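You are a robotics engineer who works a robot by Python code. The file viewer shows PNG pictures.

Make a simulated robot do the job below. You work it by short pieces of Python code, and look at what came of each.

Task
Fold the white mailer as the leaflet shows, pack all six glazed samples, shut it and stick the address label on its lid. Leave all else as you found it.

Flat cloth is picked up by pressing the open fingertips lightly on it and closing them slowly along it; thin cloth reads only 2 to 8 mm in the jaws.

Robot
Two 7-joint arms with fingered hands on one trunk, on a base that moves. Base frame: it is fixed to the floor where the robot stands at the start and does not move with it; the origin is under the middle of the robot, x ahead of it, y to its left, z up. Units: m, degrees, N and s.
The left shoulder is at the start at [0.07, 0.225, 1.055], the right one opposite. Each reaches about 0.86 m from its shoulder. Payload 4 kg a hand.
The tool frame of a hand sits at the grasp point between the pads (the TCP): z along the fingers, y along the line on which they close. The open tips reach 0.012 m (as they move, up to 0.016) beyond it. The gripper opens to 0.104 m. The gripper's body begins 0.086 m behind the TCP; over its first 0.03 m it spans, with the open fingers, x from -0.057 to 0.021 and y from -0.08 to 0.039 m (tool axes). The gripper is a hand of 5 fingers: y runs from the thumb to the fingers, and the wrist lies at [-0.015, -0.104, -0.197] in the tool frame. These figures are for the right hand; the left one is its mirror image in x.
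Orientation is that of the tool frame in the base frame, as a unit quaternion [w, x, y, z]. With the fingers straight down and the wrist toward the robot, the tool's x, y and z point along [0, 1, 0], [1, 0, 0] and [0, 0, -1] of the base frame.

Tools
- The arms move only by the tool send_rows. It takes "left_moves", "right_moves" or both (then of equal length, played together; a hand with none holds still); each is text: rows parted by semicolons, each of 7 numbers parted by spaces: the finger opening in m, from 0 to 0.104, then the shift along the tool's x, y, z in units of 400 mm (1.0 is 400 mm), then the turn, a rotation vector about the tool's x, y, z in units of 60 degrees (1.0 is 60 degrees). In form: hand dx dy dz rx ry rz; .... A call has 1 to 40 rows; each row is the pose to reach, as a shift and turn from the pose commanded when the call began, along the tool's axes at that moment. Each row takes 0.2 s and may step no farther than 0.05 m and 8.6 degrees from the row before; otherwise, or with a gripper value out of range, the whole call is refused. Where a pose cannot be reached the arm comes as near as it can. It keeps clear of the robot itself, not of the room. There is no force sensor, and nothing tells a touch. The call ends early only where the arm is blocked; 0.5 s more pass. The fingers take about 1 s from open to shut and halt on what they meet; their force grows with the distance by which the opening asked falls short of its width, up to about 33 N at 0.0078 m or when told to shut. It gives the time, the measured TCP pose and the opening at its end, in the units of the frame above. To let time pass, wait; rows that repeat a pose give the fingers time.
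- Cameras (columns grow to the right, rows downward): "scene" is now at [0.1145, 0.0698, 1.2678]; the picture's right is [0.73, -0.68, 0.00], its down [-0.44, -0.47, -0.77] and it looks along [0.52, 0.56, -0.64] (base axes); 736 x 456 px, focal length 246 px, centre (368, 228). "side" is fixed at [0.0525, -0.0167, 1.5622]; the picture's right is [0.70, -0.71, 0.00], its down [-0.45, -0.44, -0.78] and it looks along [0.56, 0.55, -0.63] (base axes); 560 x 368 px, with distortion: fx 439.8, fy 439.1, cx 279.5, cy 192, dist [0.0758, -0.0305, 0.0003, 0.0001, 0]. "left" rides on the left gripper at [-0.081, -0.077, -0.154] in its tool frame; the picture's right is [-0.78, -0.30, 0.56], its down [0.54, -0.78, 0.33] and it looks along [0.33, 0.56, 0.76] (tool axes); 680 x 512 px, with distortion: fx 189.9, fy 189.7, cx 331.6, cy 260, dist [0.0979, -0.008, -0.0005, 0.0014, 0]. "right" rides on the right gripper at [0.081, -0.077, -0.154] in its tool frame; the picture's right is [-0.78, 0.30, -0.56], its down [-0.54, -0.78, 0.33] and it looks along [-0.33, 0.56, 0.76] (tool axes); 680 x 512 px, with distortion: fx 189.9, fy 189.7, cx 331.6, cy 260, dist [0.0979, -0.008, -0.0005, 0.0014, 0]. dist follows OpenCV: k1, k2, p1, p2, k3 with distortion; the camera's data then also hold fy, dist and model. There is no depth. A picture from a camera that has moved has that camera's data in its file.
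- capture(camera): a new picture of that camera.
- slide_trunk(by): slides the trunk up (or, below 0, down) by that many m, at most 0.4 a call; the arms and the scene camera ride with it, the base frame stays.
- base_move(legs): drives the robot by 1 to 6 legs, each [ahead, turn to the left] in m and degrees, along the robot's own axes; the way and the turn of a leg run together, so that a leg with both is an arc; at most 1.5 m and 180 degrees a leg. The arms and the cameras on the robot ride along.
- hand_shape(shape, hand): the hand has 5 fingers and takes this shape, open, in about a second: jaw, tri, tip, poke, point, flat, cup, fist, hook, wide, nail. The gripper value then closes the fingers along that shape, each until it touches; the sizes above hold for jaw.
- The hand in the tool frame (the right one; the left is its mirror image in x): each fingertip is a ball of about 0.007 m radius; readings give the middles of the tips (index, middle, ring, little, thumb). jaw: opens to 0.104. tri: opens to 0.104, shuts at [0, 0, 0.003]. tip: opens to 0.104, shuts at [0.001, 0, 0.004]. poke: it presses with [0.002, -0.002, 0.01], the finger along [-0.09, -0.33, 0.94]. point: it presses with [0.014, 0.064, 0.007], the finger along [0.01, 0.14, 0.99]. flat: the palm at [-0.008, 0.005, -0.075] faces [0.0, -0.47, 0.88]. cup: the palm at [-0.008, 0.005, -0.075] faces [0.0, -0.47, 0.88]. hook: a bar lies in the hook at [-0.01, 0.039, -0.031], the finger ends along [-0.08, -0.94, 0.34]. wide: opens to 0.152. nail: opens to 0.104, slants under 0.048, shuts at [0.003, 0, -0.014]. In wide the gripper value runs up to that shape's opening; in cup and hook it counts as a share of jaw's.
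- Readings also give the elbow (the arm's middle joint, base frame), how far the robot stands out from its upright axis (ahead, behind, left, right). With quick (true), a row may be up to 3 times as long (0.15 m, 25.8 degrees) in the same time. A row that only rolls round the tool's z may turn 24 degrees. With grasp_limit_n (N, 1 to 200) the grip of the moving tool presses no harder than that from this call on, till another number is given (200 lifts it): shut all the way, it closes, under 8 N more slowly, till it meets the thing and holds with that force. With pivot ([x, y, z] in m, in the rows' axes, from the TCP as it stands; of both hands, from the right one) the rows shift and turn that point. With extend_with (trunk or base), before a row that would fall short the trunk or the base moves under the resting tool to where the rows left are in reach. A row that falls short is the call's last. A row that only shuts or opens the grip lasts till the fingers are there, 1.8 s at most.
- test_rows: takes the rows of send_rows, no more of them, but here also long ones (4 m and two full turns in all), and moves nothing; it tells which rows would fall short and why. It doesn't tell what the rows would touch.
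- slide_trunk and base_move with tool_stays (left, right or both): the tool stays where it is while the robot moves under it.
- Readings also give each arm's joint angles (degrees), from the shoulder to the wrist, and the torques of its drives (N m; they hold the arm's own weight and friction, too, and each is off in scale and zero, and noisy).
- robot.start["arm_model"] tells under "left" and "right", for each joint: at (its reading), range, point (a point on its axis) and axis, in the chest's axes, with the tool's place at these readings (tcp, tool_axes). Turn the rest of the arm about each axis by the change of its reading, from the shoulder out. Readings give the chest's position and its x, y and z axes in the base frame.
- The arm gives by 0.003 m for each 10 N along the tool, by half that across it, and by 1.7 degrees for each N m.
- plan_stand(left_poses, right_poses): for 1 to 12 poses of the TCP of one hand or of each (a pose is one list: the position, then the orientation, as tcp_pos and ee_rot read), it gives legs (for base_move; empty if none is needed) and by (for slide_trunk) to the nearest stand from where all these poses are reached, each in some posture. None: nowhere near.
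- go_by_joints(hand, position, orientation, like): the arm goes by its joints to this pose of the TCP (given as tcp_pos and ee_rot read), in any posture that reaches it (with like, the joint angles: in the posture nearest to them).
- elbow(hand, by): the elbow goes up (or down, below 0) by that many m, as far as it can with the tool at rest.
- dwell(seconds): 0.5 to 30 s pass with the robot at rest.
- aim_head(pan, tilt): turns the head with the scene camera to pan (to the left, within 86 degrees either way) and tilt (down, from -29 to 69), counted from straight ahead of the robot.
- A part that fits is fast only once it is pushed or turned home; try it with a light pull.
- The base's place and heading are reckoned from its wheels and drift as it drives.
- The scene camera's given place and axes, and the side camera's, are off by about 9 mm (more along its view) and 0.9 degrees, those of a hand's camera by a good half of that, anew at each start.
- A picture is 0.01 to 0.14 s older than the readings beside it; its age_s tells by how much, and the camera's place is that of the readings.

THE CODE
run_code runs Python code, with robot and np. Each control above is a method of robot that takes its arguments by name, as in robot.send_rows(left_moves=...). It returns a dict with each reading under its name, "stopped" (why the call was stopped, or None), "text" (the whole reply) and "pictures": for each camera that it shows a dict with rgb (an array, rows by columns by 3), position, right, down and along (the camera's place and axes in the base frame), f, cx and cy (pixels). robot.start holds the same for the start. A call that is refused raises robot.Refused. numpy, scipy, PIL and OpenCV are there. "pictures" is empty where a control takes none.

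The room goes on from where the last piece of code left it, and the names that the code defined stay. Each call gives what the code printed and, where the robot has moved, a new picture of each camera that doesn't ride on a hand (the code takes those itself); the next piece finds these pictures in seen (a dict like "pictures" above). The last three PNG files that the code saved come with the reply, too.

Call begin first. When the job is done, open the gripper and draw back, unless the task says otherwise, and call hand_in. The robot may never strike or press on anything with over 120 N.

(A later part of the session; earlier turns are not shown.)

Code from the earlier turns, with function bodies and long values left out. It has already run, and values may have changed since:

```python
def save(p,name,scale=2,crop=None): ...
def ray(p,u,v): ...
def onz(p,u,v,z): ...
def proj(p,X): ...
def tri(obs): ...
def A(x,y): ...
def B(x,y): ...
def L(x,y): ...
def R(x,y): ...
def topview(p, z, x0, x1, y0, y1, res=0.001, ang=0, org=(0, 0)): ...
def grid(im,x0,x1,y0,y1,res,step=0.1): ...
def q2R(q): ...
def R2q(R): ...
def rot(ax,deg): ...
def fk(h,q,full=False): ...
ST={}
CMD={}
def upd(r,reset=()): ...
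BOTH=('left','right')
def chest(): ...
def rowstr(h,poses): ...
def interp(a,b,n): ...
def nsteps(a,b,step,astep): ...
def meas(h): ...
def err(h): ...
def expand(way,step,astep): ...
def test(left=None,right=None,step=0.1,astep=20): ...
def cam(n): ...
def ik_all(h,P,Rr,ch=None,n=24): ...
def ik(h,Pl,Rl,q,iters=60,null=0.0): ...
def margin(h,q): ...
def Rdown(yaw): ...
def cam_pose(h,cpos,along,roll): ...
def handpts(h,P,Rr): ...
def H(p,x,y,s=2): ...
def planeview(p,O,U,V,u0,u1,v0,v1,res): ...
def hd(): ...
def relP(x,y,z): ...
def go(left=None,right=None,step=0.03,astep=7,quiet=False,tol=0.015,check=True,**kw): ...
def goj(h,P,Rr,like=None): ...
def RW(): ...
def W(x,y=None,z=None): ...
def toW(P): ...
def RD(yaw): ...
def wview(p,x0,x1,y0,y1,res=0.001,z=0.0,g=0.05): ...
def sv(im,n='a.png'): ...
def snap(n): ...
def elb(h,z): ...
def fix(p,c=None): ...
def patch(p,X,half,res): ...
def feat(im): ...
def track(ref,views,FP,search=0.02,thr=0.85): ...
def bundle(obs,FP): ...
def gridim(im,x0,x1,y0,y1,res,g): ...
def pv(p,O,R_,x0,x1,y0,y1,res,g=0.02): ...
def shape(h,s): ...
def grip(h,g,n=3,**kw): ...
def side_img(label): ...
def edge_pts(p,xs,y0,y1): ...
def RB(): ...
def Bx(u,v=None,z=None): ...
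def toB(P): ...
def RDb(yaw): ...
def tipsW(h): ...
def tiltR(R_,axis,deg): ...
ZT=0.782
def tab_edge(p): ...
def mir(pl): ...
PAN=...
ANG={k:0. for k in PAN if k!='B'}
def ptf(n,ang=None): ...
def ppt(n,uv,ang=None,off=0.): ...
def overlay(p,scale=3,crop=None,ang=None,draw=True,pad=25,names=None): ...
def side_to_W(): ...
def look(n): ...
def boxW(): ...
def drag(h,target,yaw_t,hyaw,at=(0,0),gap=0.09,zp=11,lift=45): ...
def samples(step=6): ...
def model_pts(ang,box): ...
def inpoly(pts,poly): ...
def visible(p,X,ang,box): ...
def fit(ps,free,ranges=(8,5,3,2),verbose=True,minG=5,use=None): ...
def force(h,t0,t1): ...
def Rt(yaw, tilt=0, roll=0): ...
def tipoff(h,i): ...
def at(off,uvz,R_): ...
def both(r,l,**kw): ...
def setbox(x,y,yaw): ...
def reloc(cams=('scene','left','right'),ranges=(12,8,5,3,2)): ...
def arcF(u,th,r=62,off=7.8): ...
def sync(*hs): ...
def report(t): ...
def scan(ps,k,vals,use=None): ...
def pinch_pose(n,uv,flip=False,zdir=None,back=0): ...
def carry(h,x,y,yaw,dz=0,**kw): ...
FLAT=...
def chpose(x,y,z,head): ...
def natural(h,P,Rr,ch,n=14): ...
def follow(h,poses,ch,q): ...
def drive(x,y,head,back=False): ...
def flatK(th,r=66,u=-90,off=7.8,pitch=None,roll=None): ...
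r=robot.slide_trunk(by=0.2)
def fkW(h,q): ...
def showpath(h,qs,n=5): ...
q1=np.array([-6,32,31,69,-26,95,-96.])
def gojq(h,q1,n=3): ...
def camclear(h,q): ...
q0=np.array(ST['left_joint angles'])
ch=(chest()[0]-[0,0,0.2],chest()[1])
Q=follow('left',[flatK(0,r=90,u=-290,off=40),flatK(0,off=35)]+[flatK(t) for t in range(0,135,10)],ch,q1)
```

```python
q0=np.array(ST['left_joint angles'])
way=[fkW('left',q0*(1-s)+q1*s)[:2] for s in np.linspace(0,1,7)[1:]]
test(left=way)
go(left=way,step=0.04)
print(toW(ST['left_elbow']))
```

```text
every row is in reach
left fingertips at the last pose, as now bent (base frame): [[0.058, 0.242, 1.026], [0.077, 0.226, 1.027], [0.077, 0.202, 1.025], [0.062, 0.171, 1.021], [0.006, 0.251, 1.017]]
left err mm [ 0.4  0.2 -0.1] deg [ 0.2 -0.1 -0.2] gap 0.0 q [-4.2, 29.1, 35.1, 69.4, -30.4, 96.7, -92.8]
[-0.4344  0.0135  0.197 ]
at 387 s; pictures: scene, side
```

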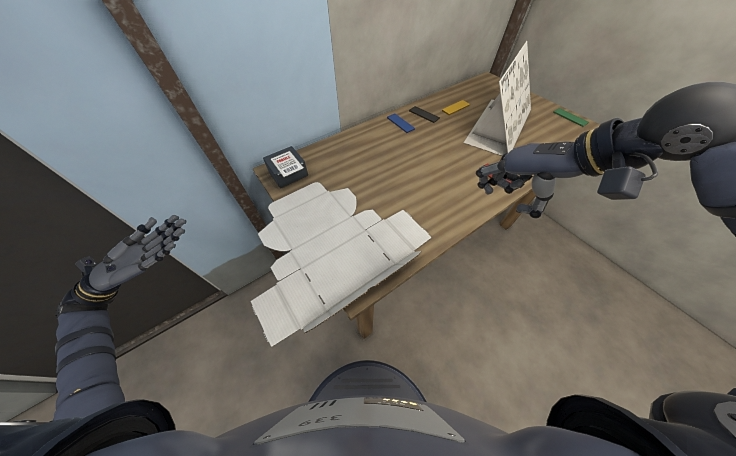

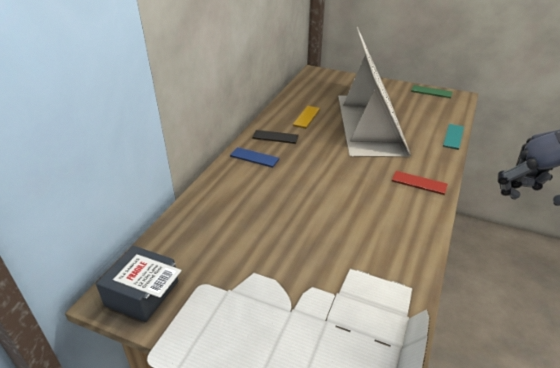

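```python
shape('right','jaw'); grip('right',0.015,2); print(ST['right_fingertips'],ST['right_joint angles'])
r=robot.slide_trunk(by=-0.2); upd(r); sync(*BOTH)
RH=Rt(105,8)
go(right=[(Bx(-20,-15,130),RH)],step=0.04); print(toW(ST['right_elbow']))
fit([look(n) for n in('scene','right')],['x','y','yaw','F'])
go(right=[(Bx(-20,-15,24),RH)],step=0.015,quiet=True); tr0=ST['right_joint torques']
go(right=[(Bx(-20,-15,5),RH)],step=0.004); print(force('right',tr0,ST['right_joint torques']),toB(tipsW('right')).round(1))
go(left=[flatK(0,r=90,u=-260,off=-40),flatK(0,r=80,u=-240,off=35),flatK(0,off=35)]); print(toB(tipsW('left')).round(0),toW(ST['left_elbow']))
PS=[look(n) for n in('scene','left','right')]
sv(overlay(PS[0],3,pad=70)); sv(overlay(PS[1],2,crop=(0,0,680,512)),'b.png')
```

```text
[[0.0059, 0.0146, 0.0032], [-0.0114, 0.0133, 0.0028], [-0.0272, 0.0154, 0.001], [-0.043, 0.0176, -0.0121], [-0.0003, -0.0146, 0.0022]] [41.6, 72.6, -24.6, 128.9, 89.1, -75.7, 3.2]
right err mm [1.2 0.8 0.8] deg [-0.2 -0.2  0. ] gap 0.0166 q [62.0, 17.8, -56.0, 122.8, 49.2, -88.1, 34.4]
[ 0.308  -0.1607  0.1419]
fit n 1439 med 0.28 (array([0.0687, 0.1312]), np.float64(-0.38)) {'F': 59.5}
right err mm [ 0.6 -0.8  8.8] deg [ 0.1 -0.1 -0. ] gap 0.0155 q [48.4, 22.4, -64.5, 120.9, 35.3, -74.6, 30.8]
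[ 2.1  1.5 18.3] [[-29.3  -3.1  12.7]
 [-12.1   0.6  11.8]
 [  2.5   6.   15. ]
 [ 17.6  10.4  28.3]
 [-15.5 -28.1  10.4]]
left err mm [-0.8  0.5 -1.3] deg [-0.   0.5  0.3] gap 0.0 q [5.2, 13.4, 18.2, 66.4, -44.0, 87.0, -108.9]
[[ -93.  188.  -35.]
 [ -82.  166.  -33.]
 [ -91.  144.  -36.]
 [-116.  121.  -39.]
 [-138.  217.  -43.]] [-0.3351  0.0058 -0.0349]
scene crop (142, 66, 516, 398) scale 3
left crop (0, 0, 680, 512) scale 2
at 404 s; pictures: scene, side, a.png, b.png
```

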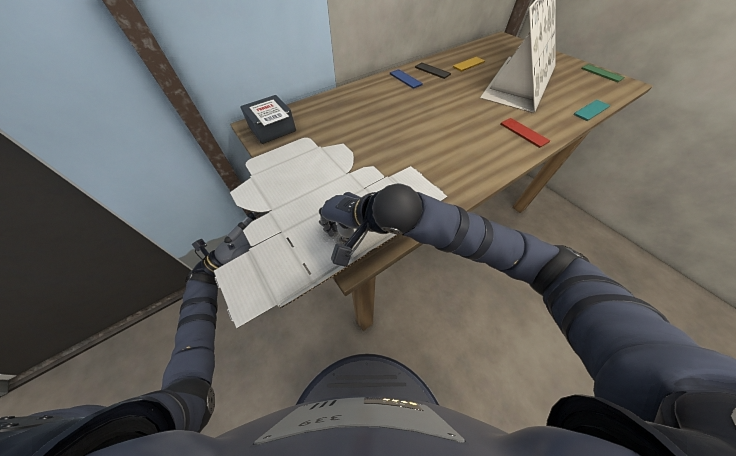

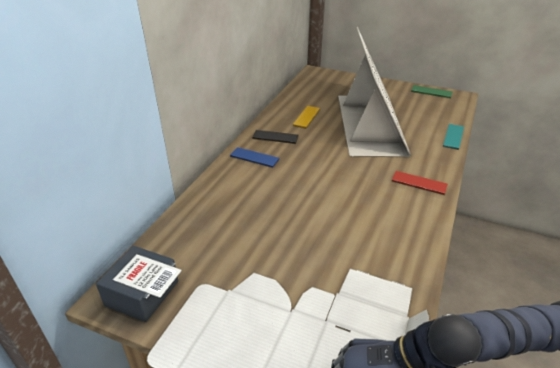

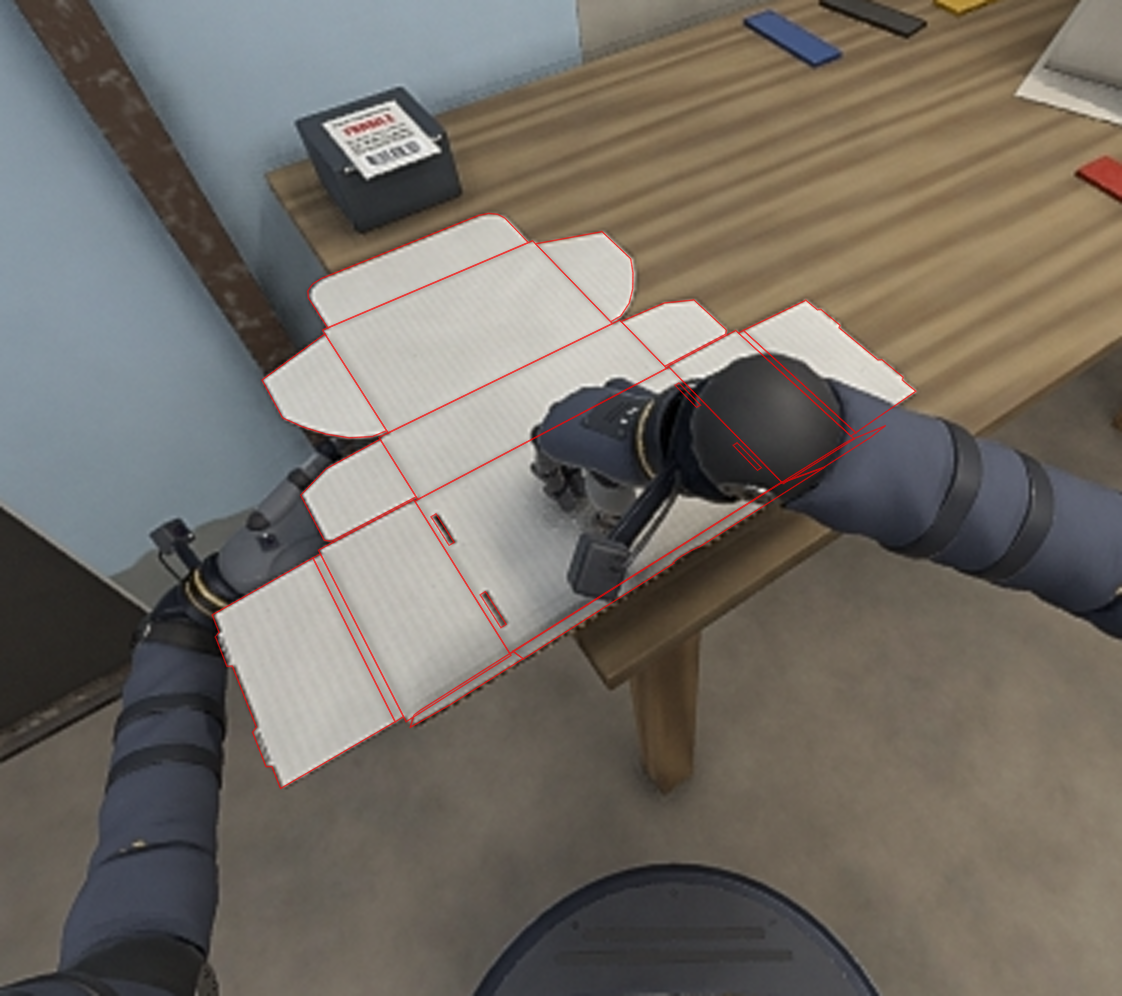

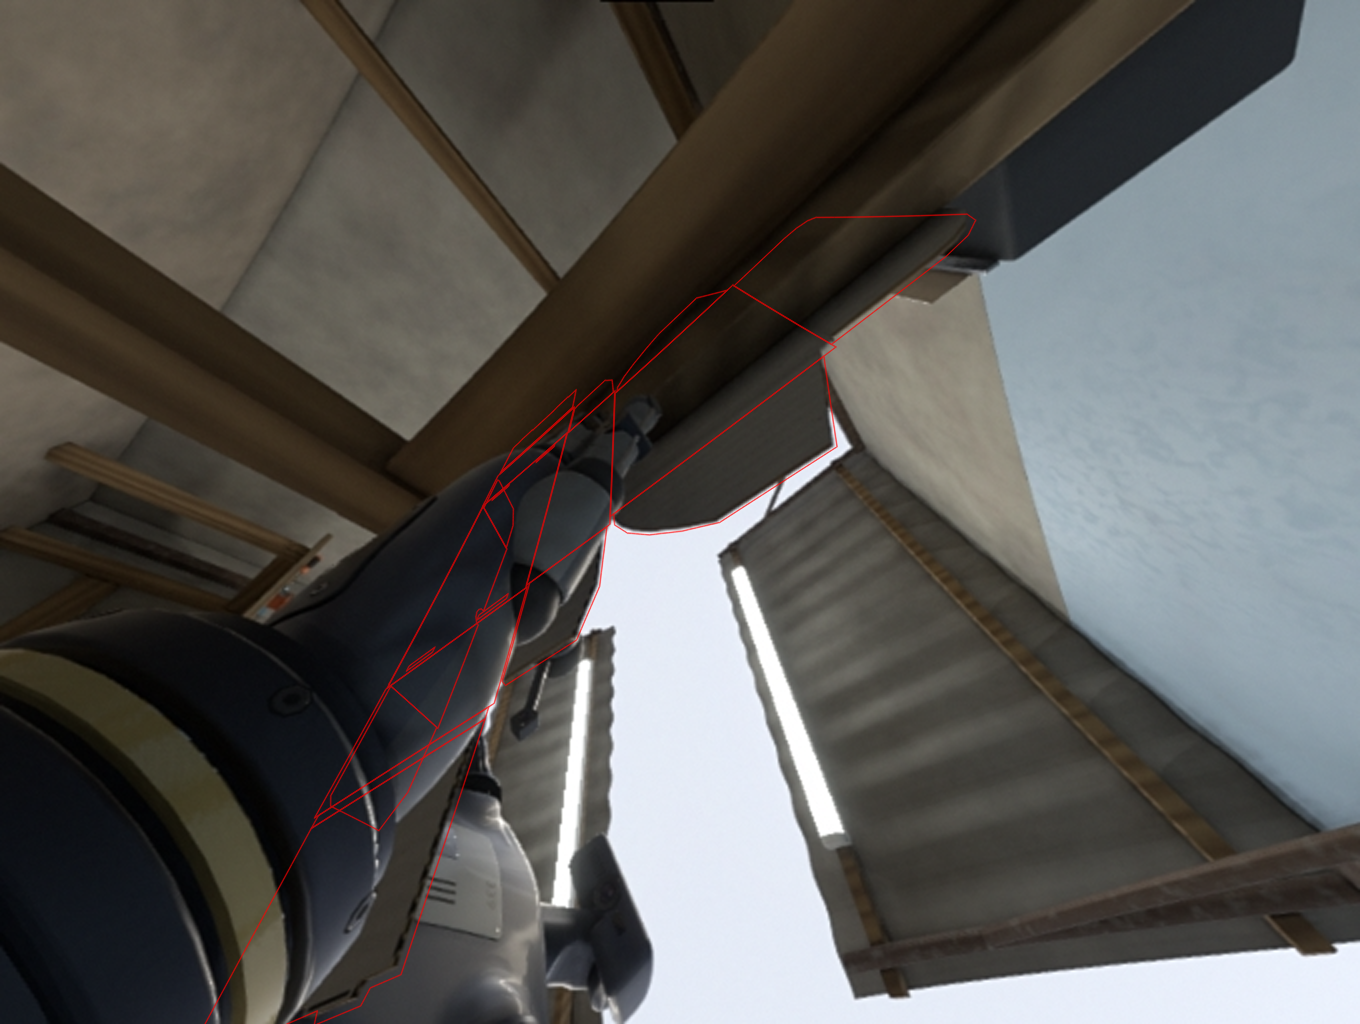

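```python
go(right=[(Bx(-20,-15,2.5),RH)],step=0.004,quiet=True); tl0=ST['left_joint torques']
def rep2(t): print(t,'Rtips z',toB(tipsW('right'))[[0,1,4],2].round(1),force('right',tr0,ST['right_joint torques']),'L',force('left',tl0,ST['left_joint torques']),(RB().T@err('left')[0]*1000).round(1),ST['left_fingertips'][1:3],toW(ST['left_elbow']).round(2))
go(left=[flatK(0,u=-93,off=20),flatK(0,u=-93,off=10)],step=0.008,quiet=True)
for ts in ((5,10,15),(20,25,30),(35,40,45)):
    go(left=[flatK(t,u=-93) for t in ts],step=0.006,quiet=True); rep2(ts[-1])
ANG['K']=42
PS=[look(n) for n in('scene','left','right')]
scan(PS,'K',np.arange(25,55,1.),use=['K','KL','KR']); scan(PS,'D',np.arange(-15,15,1.)); fit(PS,['x','y','yaw','K','D'])
sv(overlay(PS[0],3,pad=70))
```

```text
15 Rtips z [14.7 13.8 10.8] [ 3.7  5.  26. ] L [-1.  -0.8 -4.2] [-0.3  1.5 -4.4] [[0.0106, 0.107, -0.0213], [0.0321, 0.0979, -0.0246]] [-0.34  0.02 -0.03]
30 Rtips z [14.3 13.4 10.4] [ 3.2  6.5 24.4] L [ 0.4  0.4 -4.6] [-1.8  0.1 -2.5] [[0.011, 0.1063, -0.0191], [0.0321, 0.0979, -0.0246]] [-0.35  0.03 -0.02]
45 Rtips z [12.6 11.7  8.8] [ 2.7  6.6 23.5] L [-0.3 -0.6 -4.7] [-0.3  0.8 -1.5] [[0.011, 0.1063, -0.0191], [0.0321, 0.0979, -0.0246]] [-0.35  0.04 -0.02]
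fit n 1511 med 0.29 (array([0.0694, 0.1314]), np.float64(-0.27)) {'K': 43.8, 'D': 0.8}
scene crop (136, 7, 516, 398) scale 3
at 410 s; pictures: scene, side, a.png
```

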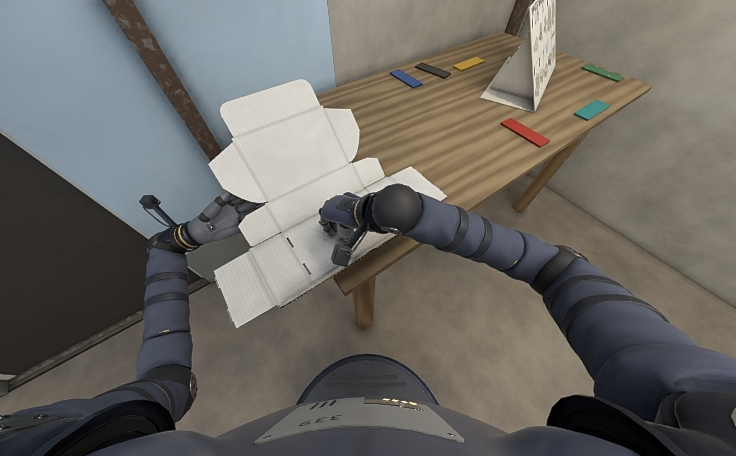

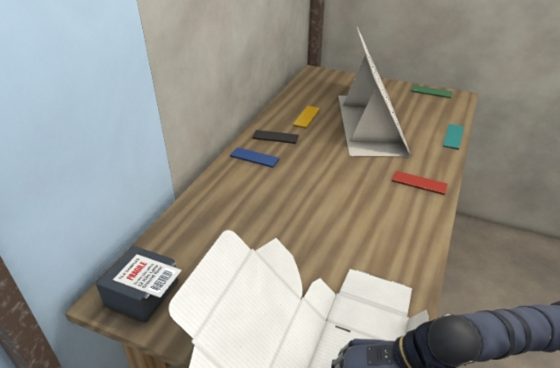

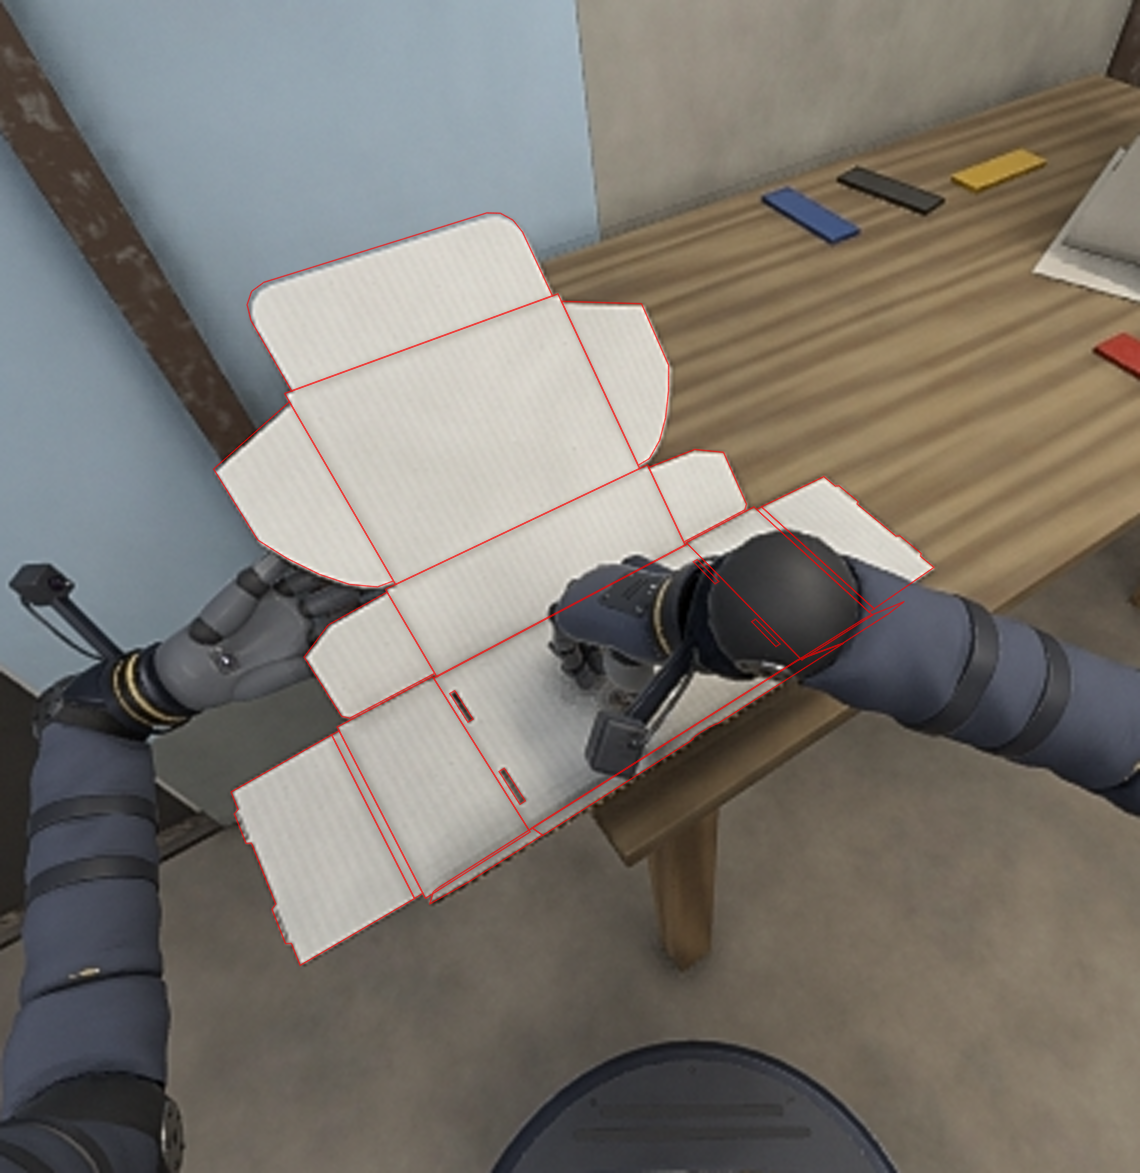

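```python
for ts in ((52,60,68),(76,84,92),(100,106,112)):
    go(left=[flatK(t,u=-93) for t in ts],step=0.006,quiet=True); rep2(ts[-1])
print(ST['left_joint angles'])
ANG['K']=110
PS=[look(n) for n in('scene','left','right')]
scan(PS,'K',np.arange(95,125,1.),use=['K','KL','KR']); scan(PS,'D',np.arange(-15,25,1.)); fit(PS,['x','y','yaw','K','D','T'])
sv(overlay(PS[0],3,pad=70)); sv(overlay(PS[2],2,crop=(0,0,680,512)),'b.png')
```

```text
68 Rtips z [12.9 12.   9. ] [ 2.9  5.  24.3] L [ 0.   0.6 -0.8] [-1.5  2.  -2.5] [[0.011, 0.1063, -0.0191], [0.0321, 0.0979, -0.0246]] [-0.36  0.04 -0.02]
92 Rtips z [13.1 12.2  9.2] [ 4.2  3.6 24.9] L [-0.  -0.   0.8] [-0.2  1.5 -3.3] [[0.0119, 0.1077, -0.0228], [0.0333, 0.0987, -0.0248]] [-0.36  0.03 -0.02]
112 Rtips z [12.5 11.6  9.4] [ 2.3  4.5 24.3] L [4.5 0.6 3.6] [ 0.1  1.5 -2.5] [[0.0111, 0.105, -0.0181], [0.0332, 0.0967, -0.0233]] [-0.38  0.03 -0.02]
[3.9, 24.3, 17.1, 105.6, -67.3, 101.1, -163.5]
fit n 917 med 0.22 (array([0.0705, 0.1319]), np.float64(-0.29)) {'K': 113.7, 'D': -2.0, 'T': 2.6}
scene crop (142, 42, 517, 397) scale 3
right crop (0, 0, 680, 512) scale 2
at 416 s; pictures: scene, side, a.png, b.png
```

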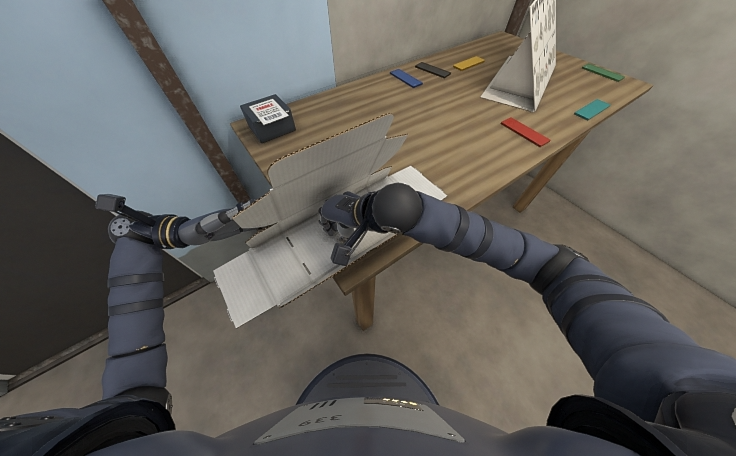

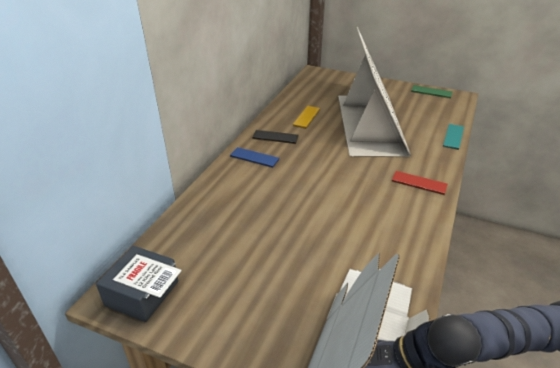

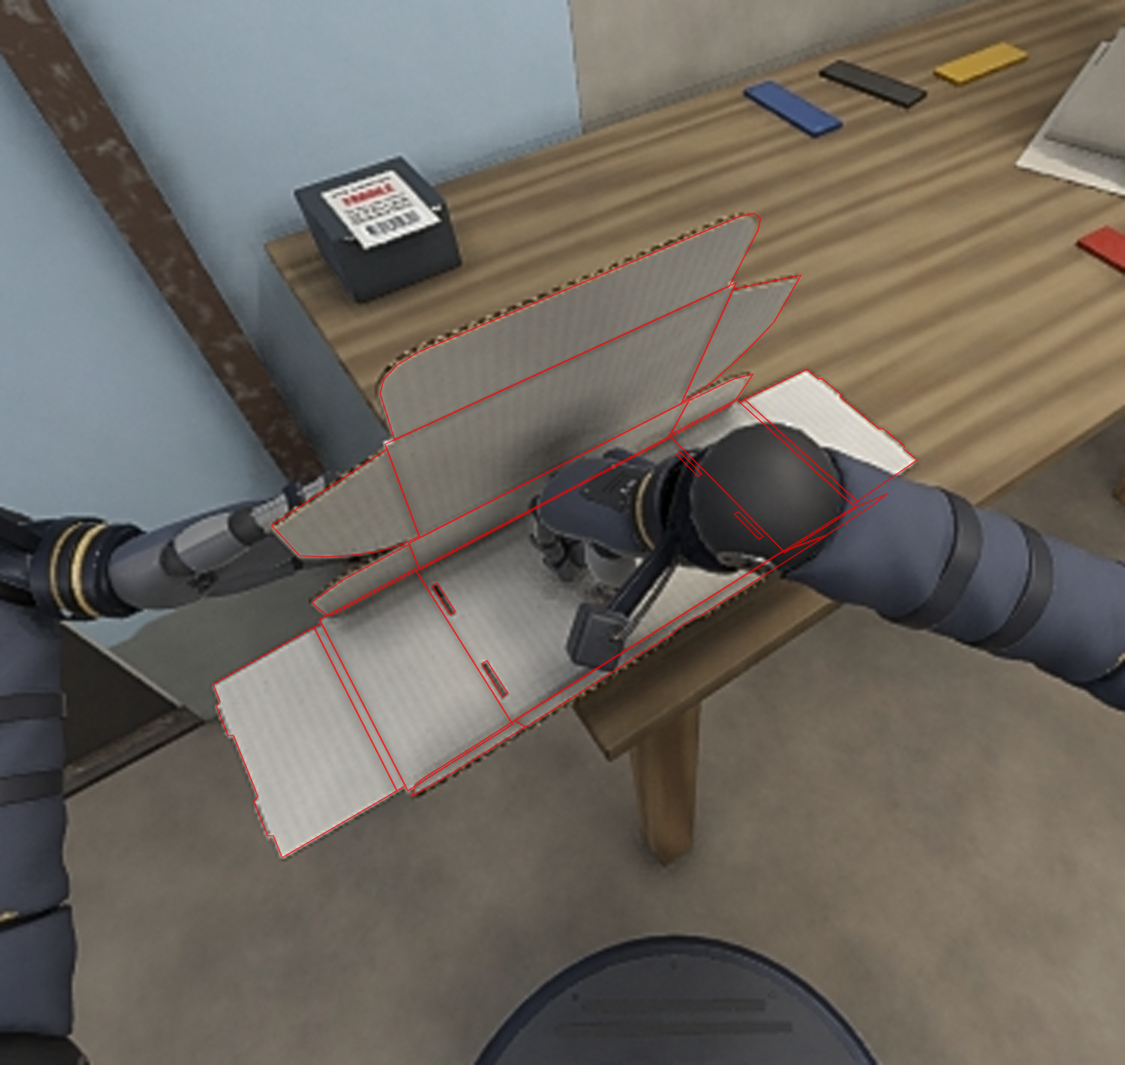

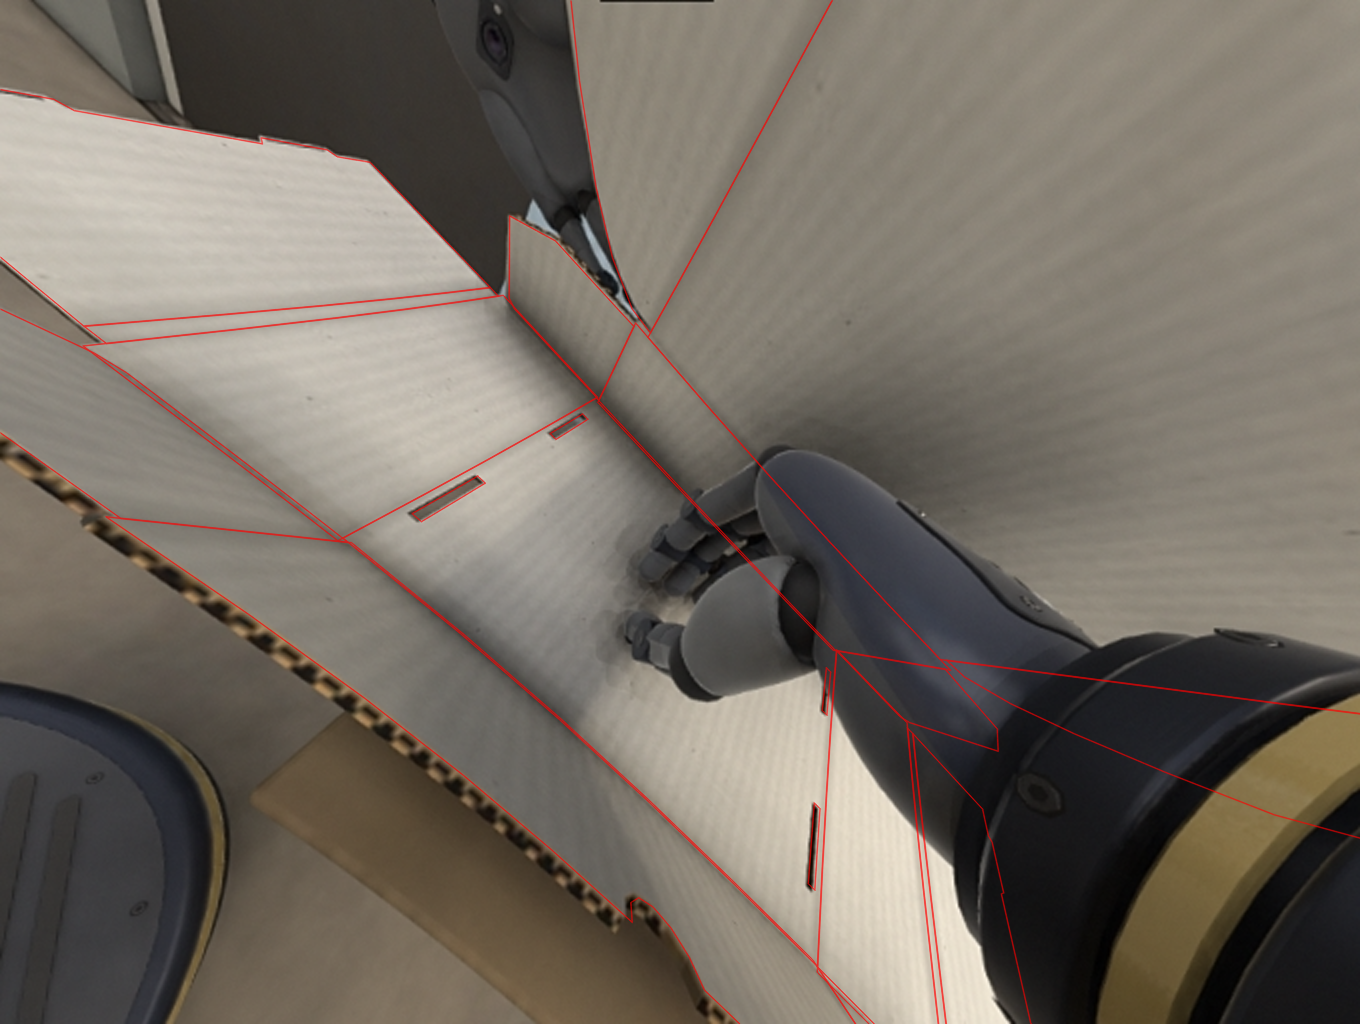

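```python
go(left=[flatK(t,u=-93) for t in (104,96,88,80,72,64,56)],step=0.008,quiet=True)
PS=[look(n) for n in('scene','left','right')]
print(scan(PS,'K',np.arange(55,110,1.),use=['K','KL','KR'])); scan(PS,'D',np.arange(-15,25,1.)); fit(PS,['x','y','yaw','K','D','T'])
sv(overlay(PS[0],3,pad=70))
```

```text
75.0
fit n 1368 med 0.27 (array([0.0699, 0.1319]), np.float64(-0.28)) {'K': 71.3, 'D': -4.7, 'T': 1.4}
scene crop (133, 0, 516, 397) scale 3
at 420 s; pictures: scene, side, a.png
```

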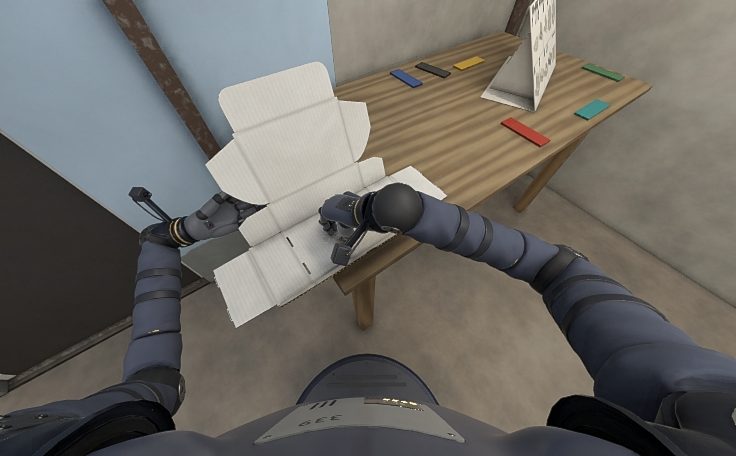

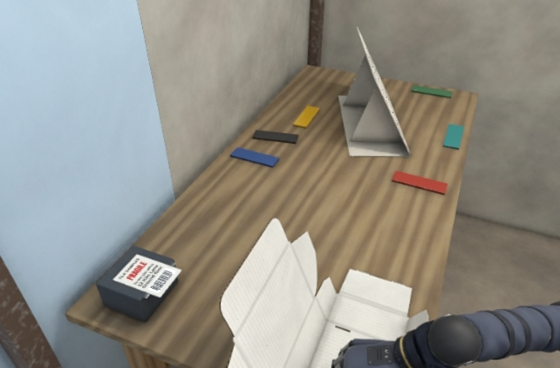

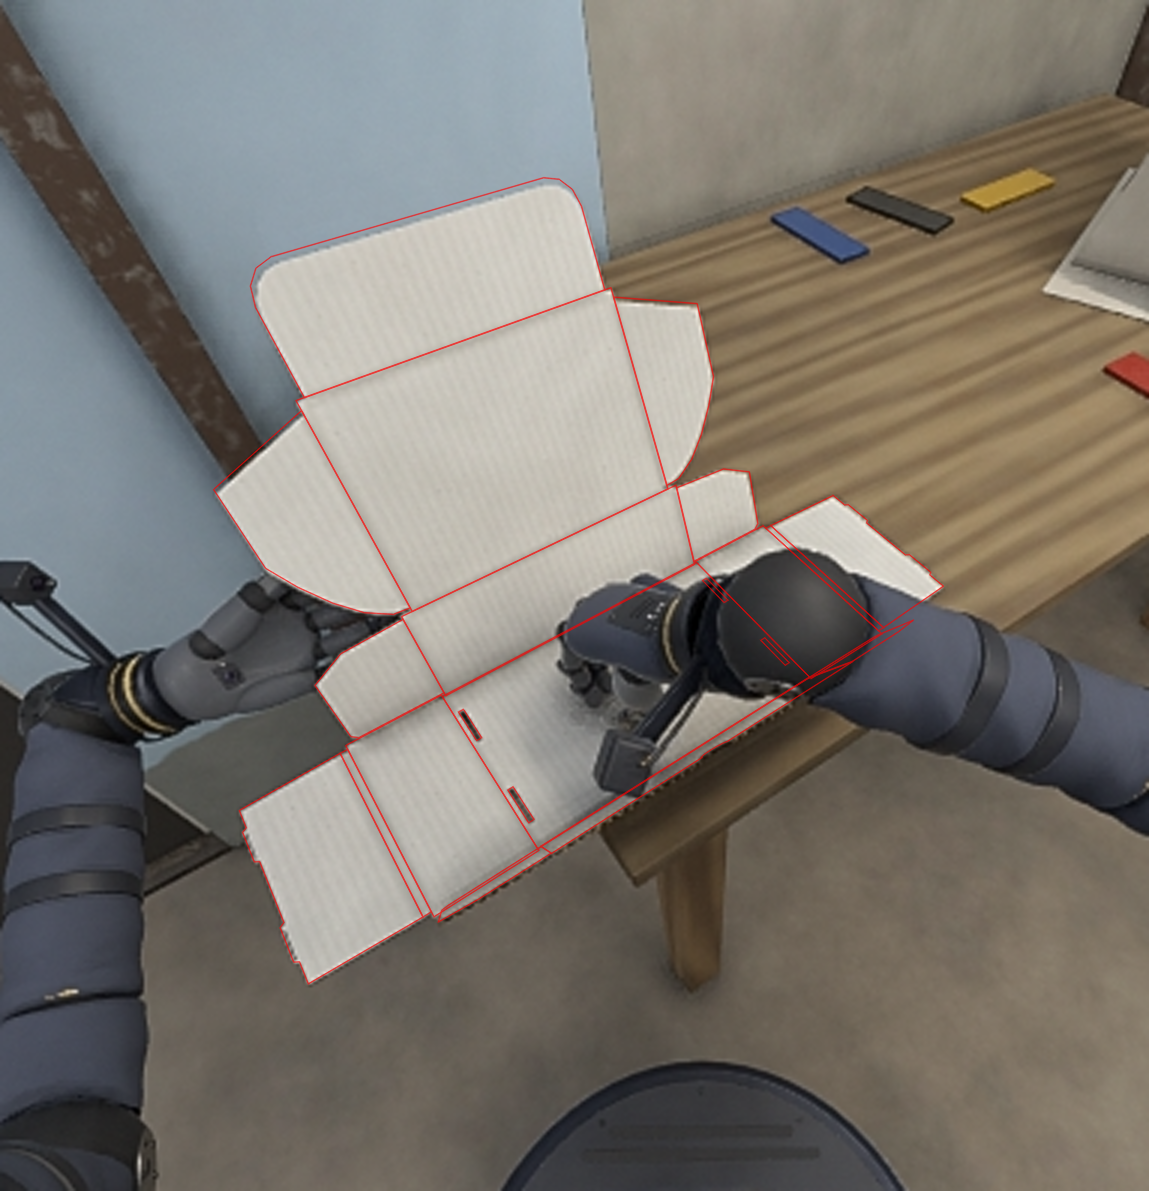

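```python
PAN['T']=PAN['T'][:3]+([(u,v if v<305 else v-3) for u,v in PAN['T'][3]],)
SMP=samples(); SN=np.array([s[0] for s in SMP]); SUV=np.array([s[1] for s in SMP]); STG=np.array([s[2] for s in SMP])
go(right=[(Bx(-20,-15,28),RH)],step=0.008,quiet=True)
RH=Rt(94,12); go(right=[(Bx(-25,-41,28),RH,0.006)],step=0.01,quiet=True); sync('right')
go(right=[(Bx(-25,-41,22),RH)],step=0.004,quiet=True); tr0=ST['right_joint torques']
go(right=[(Bx(-25,-41,4),RH)],step=0.004); print(force('right',tr0,ST['right_joint torques']),toB(tipsW('right')).round(1))
def flatK2(th,off=7.8):
    roll=min(th,85+(th-85)*0.38); pitch=8+max(0,th-85)*0.16; r=66+max(0,th-90)*0.35
    P,Rm=flatK(th,r=r,u=-85,off=off,pitch=pitch,roll=roll)
    t=np.radians(th); N0=np.array([0,-np.sin(t),np.cos(t)])
    d=((toB(P+FLAT['left'][:4]@Rm.T)-[0,76.5,0.8])@N0).max()
    return P-RB()@N0*(d+off)/1000,Rm
for ts in ((64,72,80,88,96,104,112),(117,122,126),(130,134)):
    go(left=[flatK2(t) for t in ts],step=0.006,quiet=True); rep2(ts[-1])
print(ST['left_joint angles'])
ANG['K']=131; ANG['D']=0; ANG['T']=0
PS=[look(n) for n in('scene','left','right')]
scan(PS,'K',np.arange(115,145,1.),use=['K','KL','KR']); scan(PS,'D',np.arange(-15,25,1.)); fit(PS,['x','y','yaw','K','D','T'])
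sv(overlay(PS[2],2,crop=(0,0,680,512)),'b.png')
go(left=[flatK2(t) for t in (126,118,110,102,94,86,78,70)],step=0.008,quiet=True)
PS=[look(n) for n in('scene','left','right')]; ANG['D']=0
print(scan(PS,'K',np.arange(65,110,1.),use=['K','KL','KR'])); scan(PS,'D',np.arange(-15,25,1.)); fit(PS,['x','y','yaw','K','D','T'])
sv(overlay(PS[0],3,pad=70))
```

```text
right err mm [ 1.1 -2.3  9.9] deg [0.6 0.2 0.2] gap 0.0077 q [43.1, 23.4, -66.7, 130.0, 19.5, -80.9, 44.2]
[ 2.5 -1.5 21.7] [[-31.6 -32.9  11.9]
 [-15.3 -31.8  12.1]
 [  0.9 -31.   16.2]
 [ 16.5 -31.4  27.6]
 [-22.8 -52.3  10.1]]
112 Rtips z [13.4 13.6 10.8] [ 4.7  3.6 25.8] L [ 1.8 -1.6  0. ] [-0.4  0.4 -3. ] [[0.0103, 0.1044, -0.0176], [0.0334, 0.0975, -0.025]] [-0.38  0.04 -0.01]
126 Rtips z [13.3 13.5 10.7] [ 4.3  3.9 25.4] L [2.7 0.7 1.9] [ 0.8  0.5 -2.9] [[0.0106, 0.106, -0.019], [0.0318, 0.0962, -0.0236]] [-0.39  0.04 -0.02]
134 Rtips z [13.4 13.6 10.8] [ 4.3  5.1 25.7] L [2.4 1.7 3.9] [-0.7  1.4 -2.6] [[0.0106, 0.106, -0.019], [0.0321, 0.0971, -0.0227]] [-0.39  0.04 -0.01]
[4.2, 25.2, 14.2, 109.3, -68.2, 101.7, -164.2]
fit n 1150 med 0.22 (array([0.0706, 0.1317]), np.float64(-0.29)) {'K': 128.1, 'D': 0.4, 'T': -0.2}
right crop (0, 0, 680, 512) scale 2
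95.0
fit n 1321 med 0.27 (array([0.0705, 0.1311]), np.float64(0.02)) {'K': 93.1, 'D': -3.9, 'T': -0.8}
scene crop (142, 0, 516, 398) scale 3
at 435 s; pictures: scene, side, b.png, a.png
```

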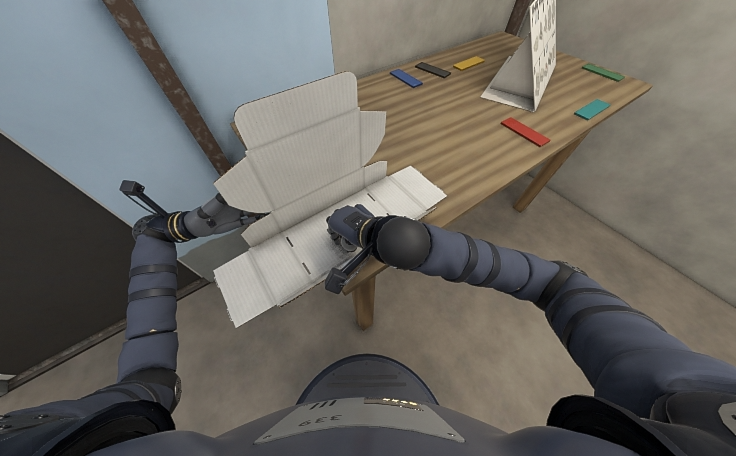

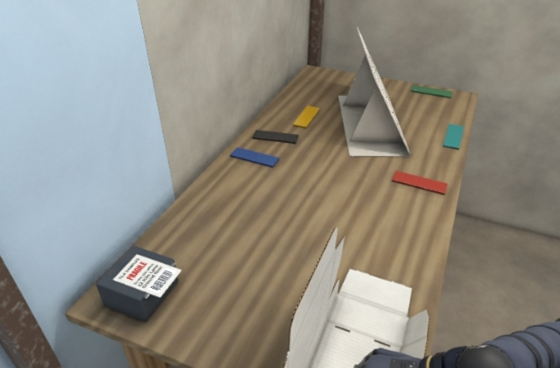

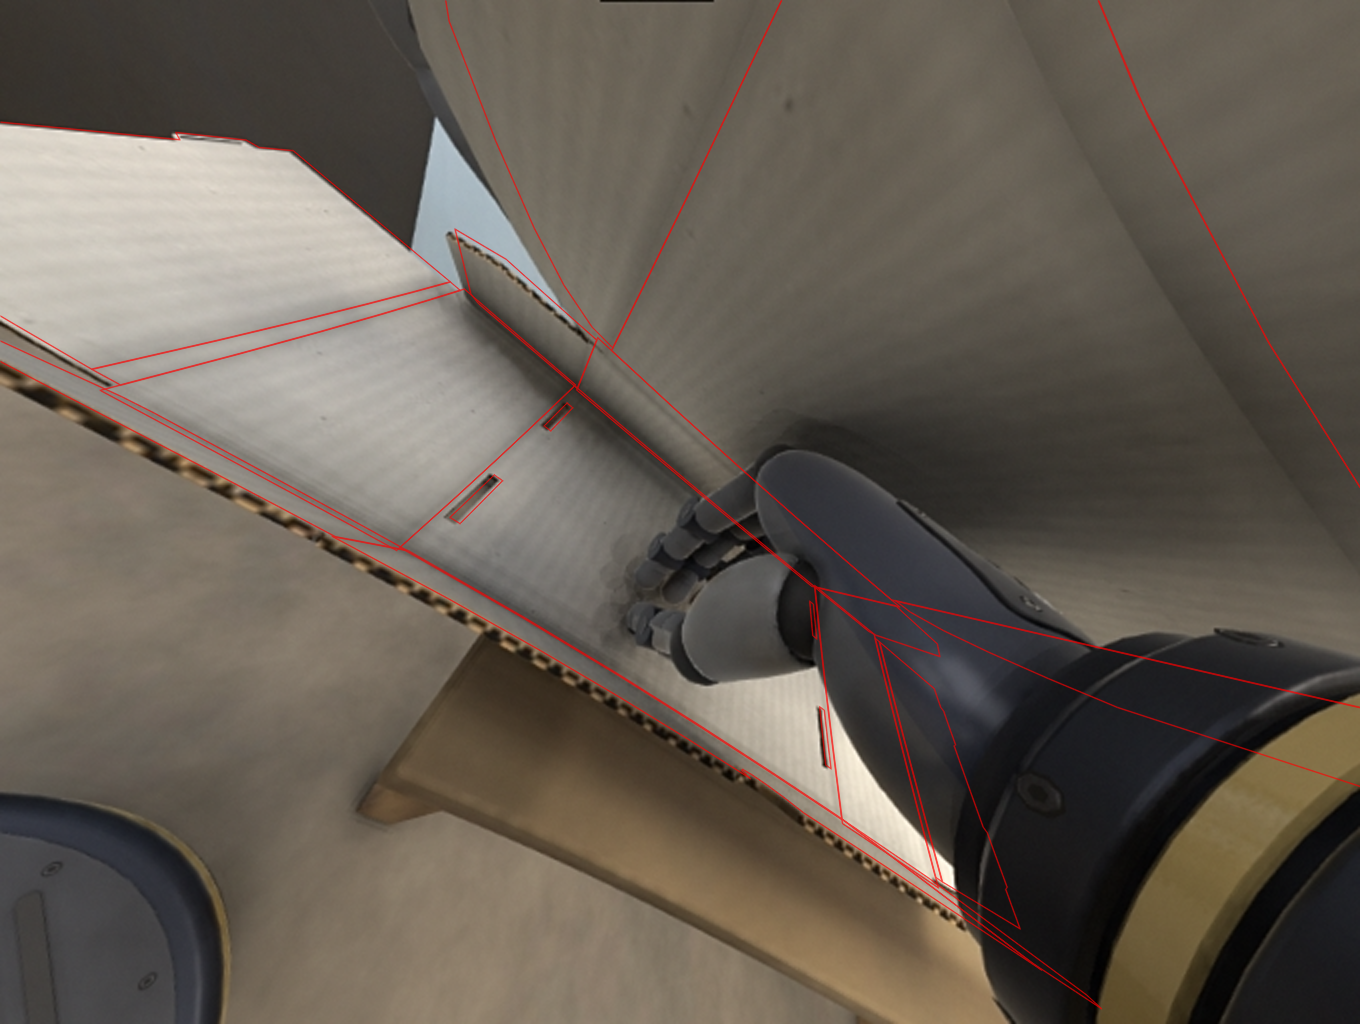

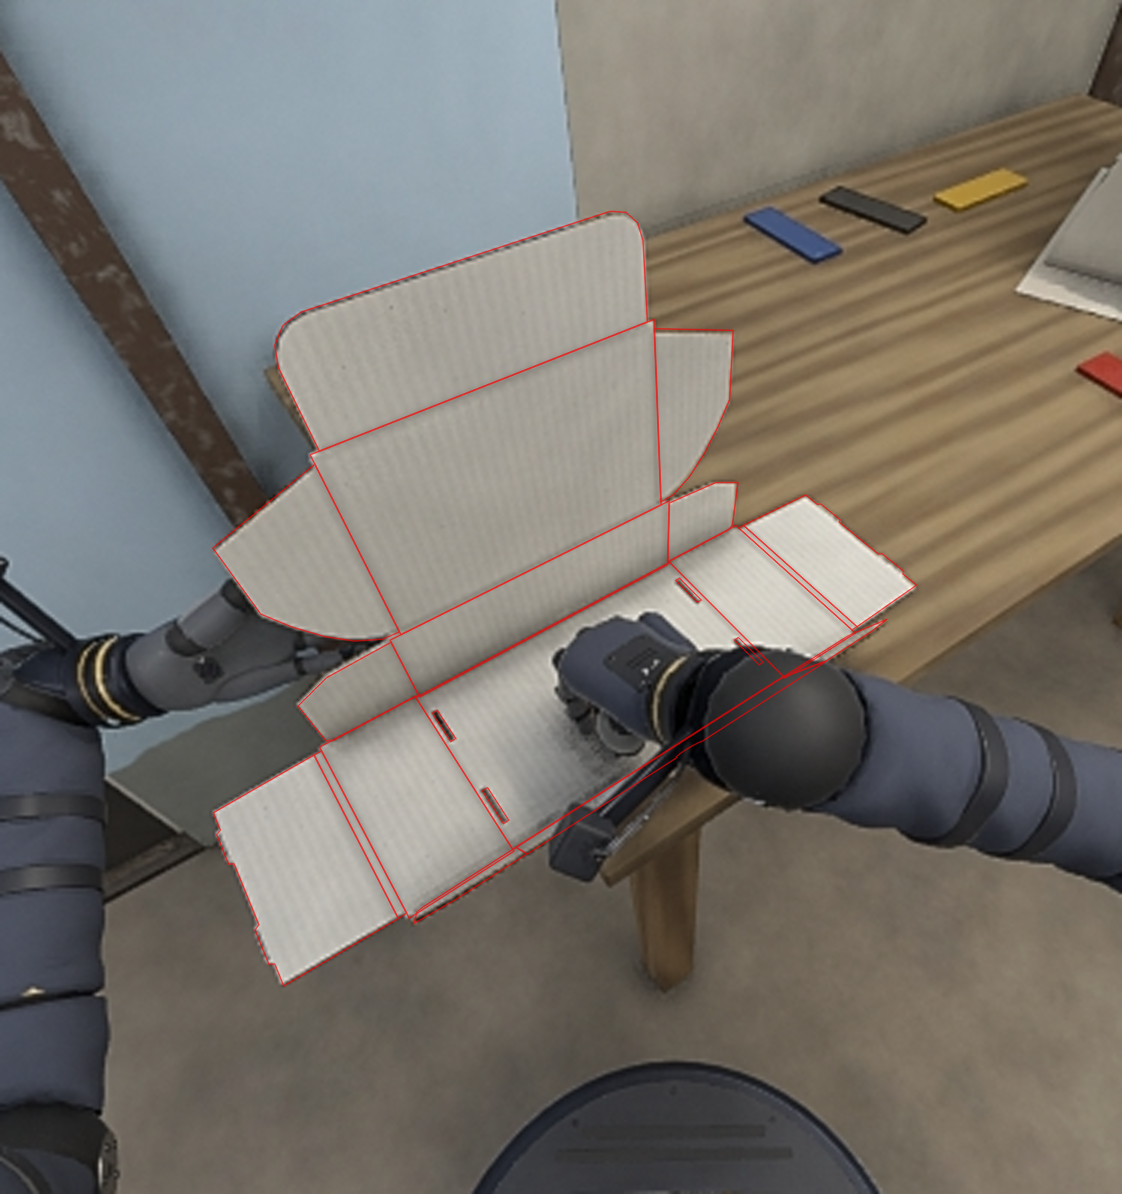

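```python
P,Rm=CMD['left']; go(left=[(P+RB()@np.array([-0.15,0.0,0.03]),Rm)],quiet=True)
go(right=[(Bx(-25,-38,30),RH),(Bx(-15,-40,110),RH),(Bx(80,-80,170),RD(125))],step=0.02,quiet=True)
r=robot.slide_trunk(by=0.2); upd(r); sync(*BOTH)
PS=[look(n) for n in('scene','left','right')]; fit(PS,['x','y','yaw','K','D','T','F'])
q0=np.array(ST['left_joint angles']); q1=np.array([45,60,-40,112,90,-70,-10.])
print(q0); showpath('left',[q0,q1],8)
print(toW(CMD['right'][0]),ST['right_joint angles'])
```

```text
fit n 1925 med 0.34 (array([0.0692, 0.1315]), np.float64(-0.48)) {'K': 92.5, 'D': -1.6, 'T': -2.6, 'F': 59.8}
[  -4.1   35.4   30.5   90.3  -40.8  107.  -144.8]
[   2.   38.   22.   93.  -24.   85. -128.] tcp [-0.21  0.26  0.44] wrist [-0.36  0.35  0.3 ] elbow [-0.45  0.06  0.23]
[   8.   42.   13.   96.   -8.   63. -111.] tcp [-0.19  0.33  0.52] wrist [-0.31  0.35  0.34] elbow [-0.45  0.09  0.24]
[ 14.  45.   4.  98.   8.  41. -94.] tcp [-0.16  0.4   0.55] wrist [-0.27  0.35  0.37] elbow [-0.44  0.12  0.26]
[ 20.  48.  -5. 101.  25.  18. -77.] tcp [-0.11  0.46  0.53] wrist [-0.23  0.34  0.39] elbow [-0.44  0.14  0.28]
[ 27.  51. -14. 104.  41.  -4. -61.] tcp [-0.04  0.48  0.47] wrist [-0.2   0.33  0.41] elbow [-0.44  0.16  0.3 ]
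[ 33.  54. -22. 107.  57. -26. -44.] tcp [0.   0.43 0.38] wrist [-0.18  0.31  0.43] elbow [-0.44  0.17  0.32]
[ 39.  57. -31. 109.  74. -48. -27.] tcp [0.   0.34 0.3 ] wrist [-0.17  0.3   0.44] elbow [-0.44  0.18  0.34]
[ 45.  60. -40. 112.  90. -70. -10.] tcp [-0.05  0.24  0.25] wrist [-0.16  0.28  0.44] elbow [-0.44  0.19  0.36]
[0.1508 0.05   0.3694] [64.4, 32.6, -40.7, 118.6, 82.6, -92.4, 3.0]
at 444 s; pictures: scene, side
```

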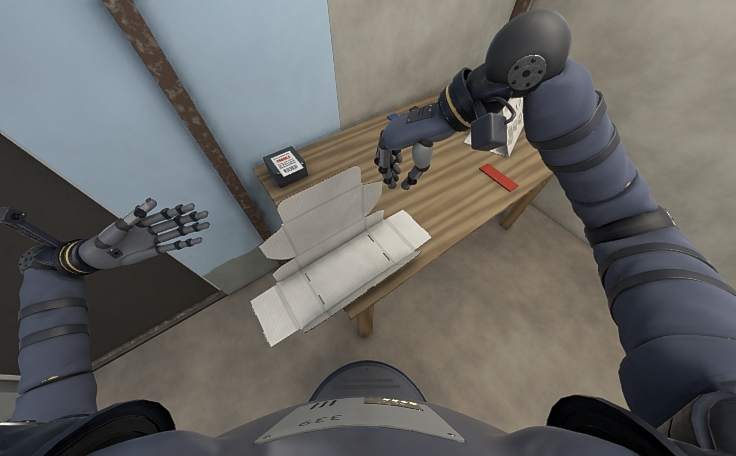

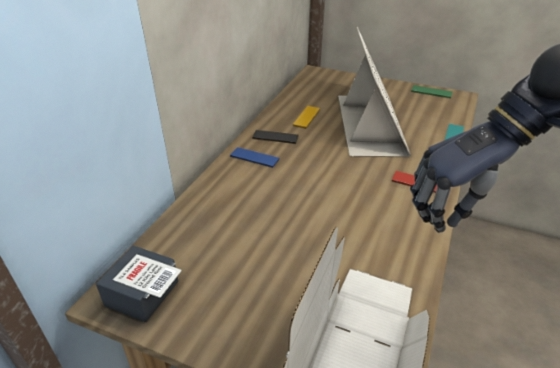

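```python
r=robot.slide_trunk(by=0.14); upd(r); sync(*BOTH)
shape('left','nail'); grip('left',0.046,2)
try:
    P,Rr,_=fkW('left',q1); goj('left',P,Rr,like=q1)
except robot.Refused as e:
    print(e); gojq('left',q1,5)
go(left=[(relP(0.40,0.25,ZT+0.48),Rdown(hd()-45))],right=[(relP(0.40,-0.22,ZT+0.48),Rdown(hd()+45))])
r=robot.base_move(legs=[[-0.26,0]]); upd(r,BOTH)
drive(0.05,-0.39,90)
reloc(cams=('scene',),ranges=(16,10,6,3,2))
sv(overlay(look('scene'),4))
```

```text
left goj None err mm [-0.1 -1.1 -0.2] deg [-0.2 -0.  -0. ] q [44.4, 59.6, -39.6, 112.0, 89.5, -70.2, -9.9]
left err mm [-0.9  0.6  0.5] deg [-0.3  0.2 -0.2] gap 0.0457 q [45.7, 79.3, -29.8, 132.5, 92.7, -70.4, 4.8]
right err mm [0.6 0.5 0.8] deg [-0.2 -0.1 -0.1] gap 0.0067 q [41.5, 67.3, -21.4, 134.7, 85.6, -81.4, 11.6]
[[0.0, -40.194], [0.364, 0.0], [0.0, 75.867]]
reloc 0.44 [1.4 4.5 0. ] chest [ 0.049 -0.39   0.62 ] heading 90.5
scene crop (268, 173, 477, 316) scale 4
at 467 s; pictures: scene, side, a.png
```

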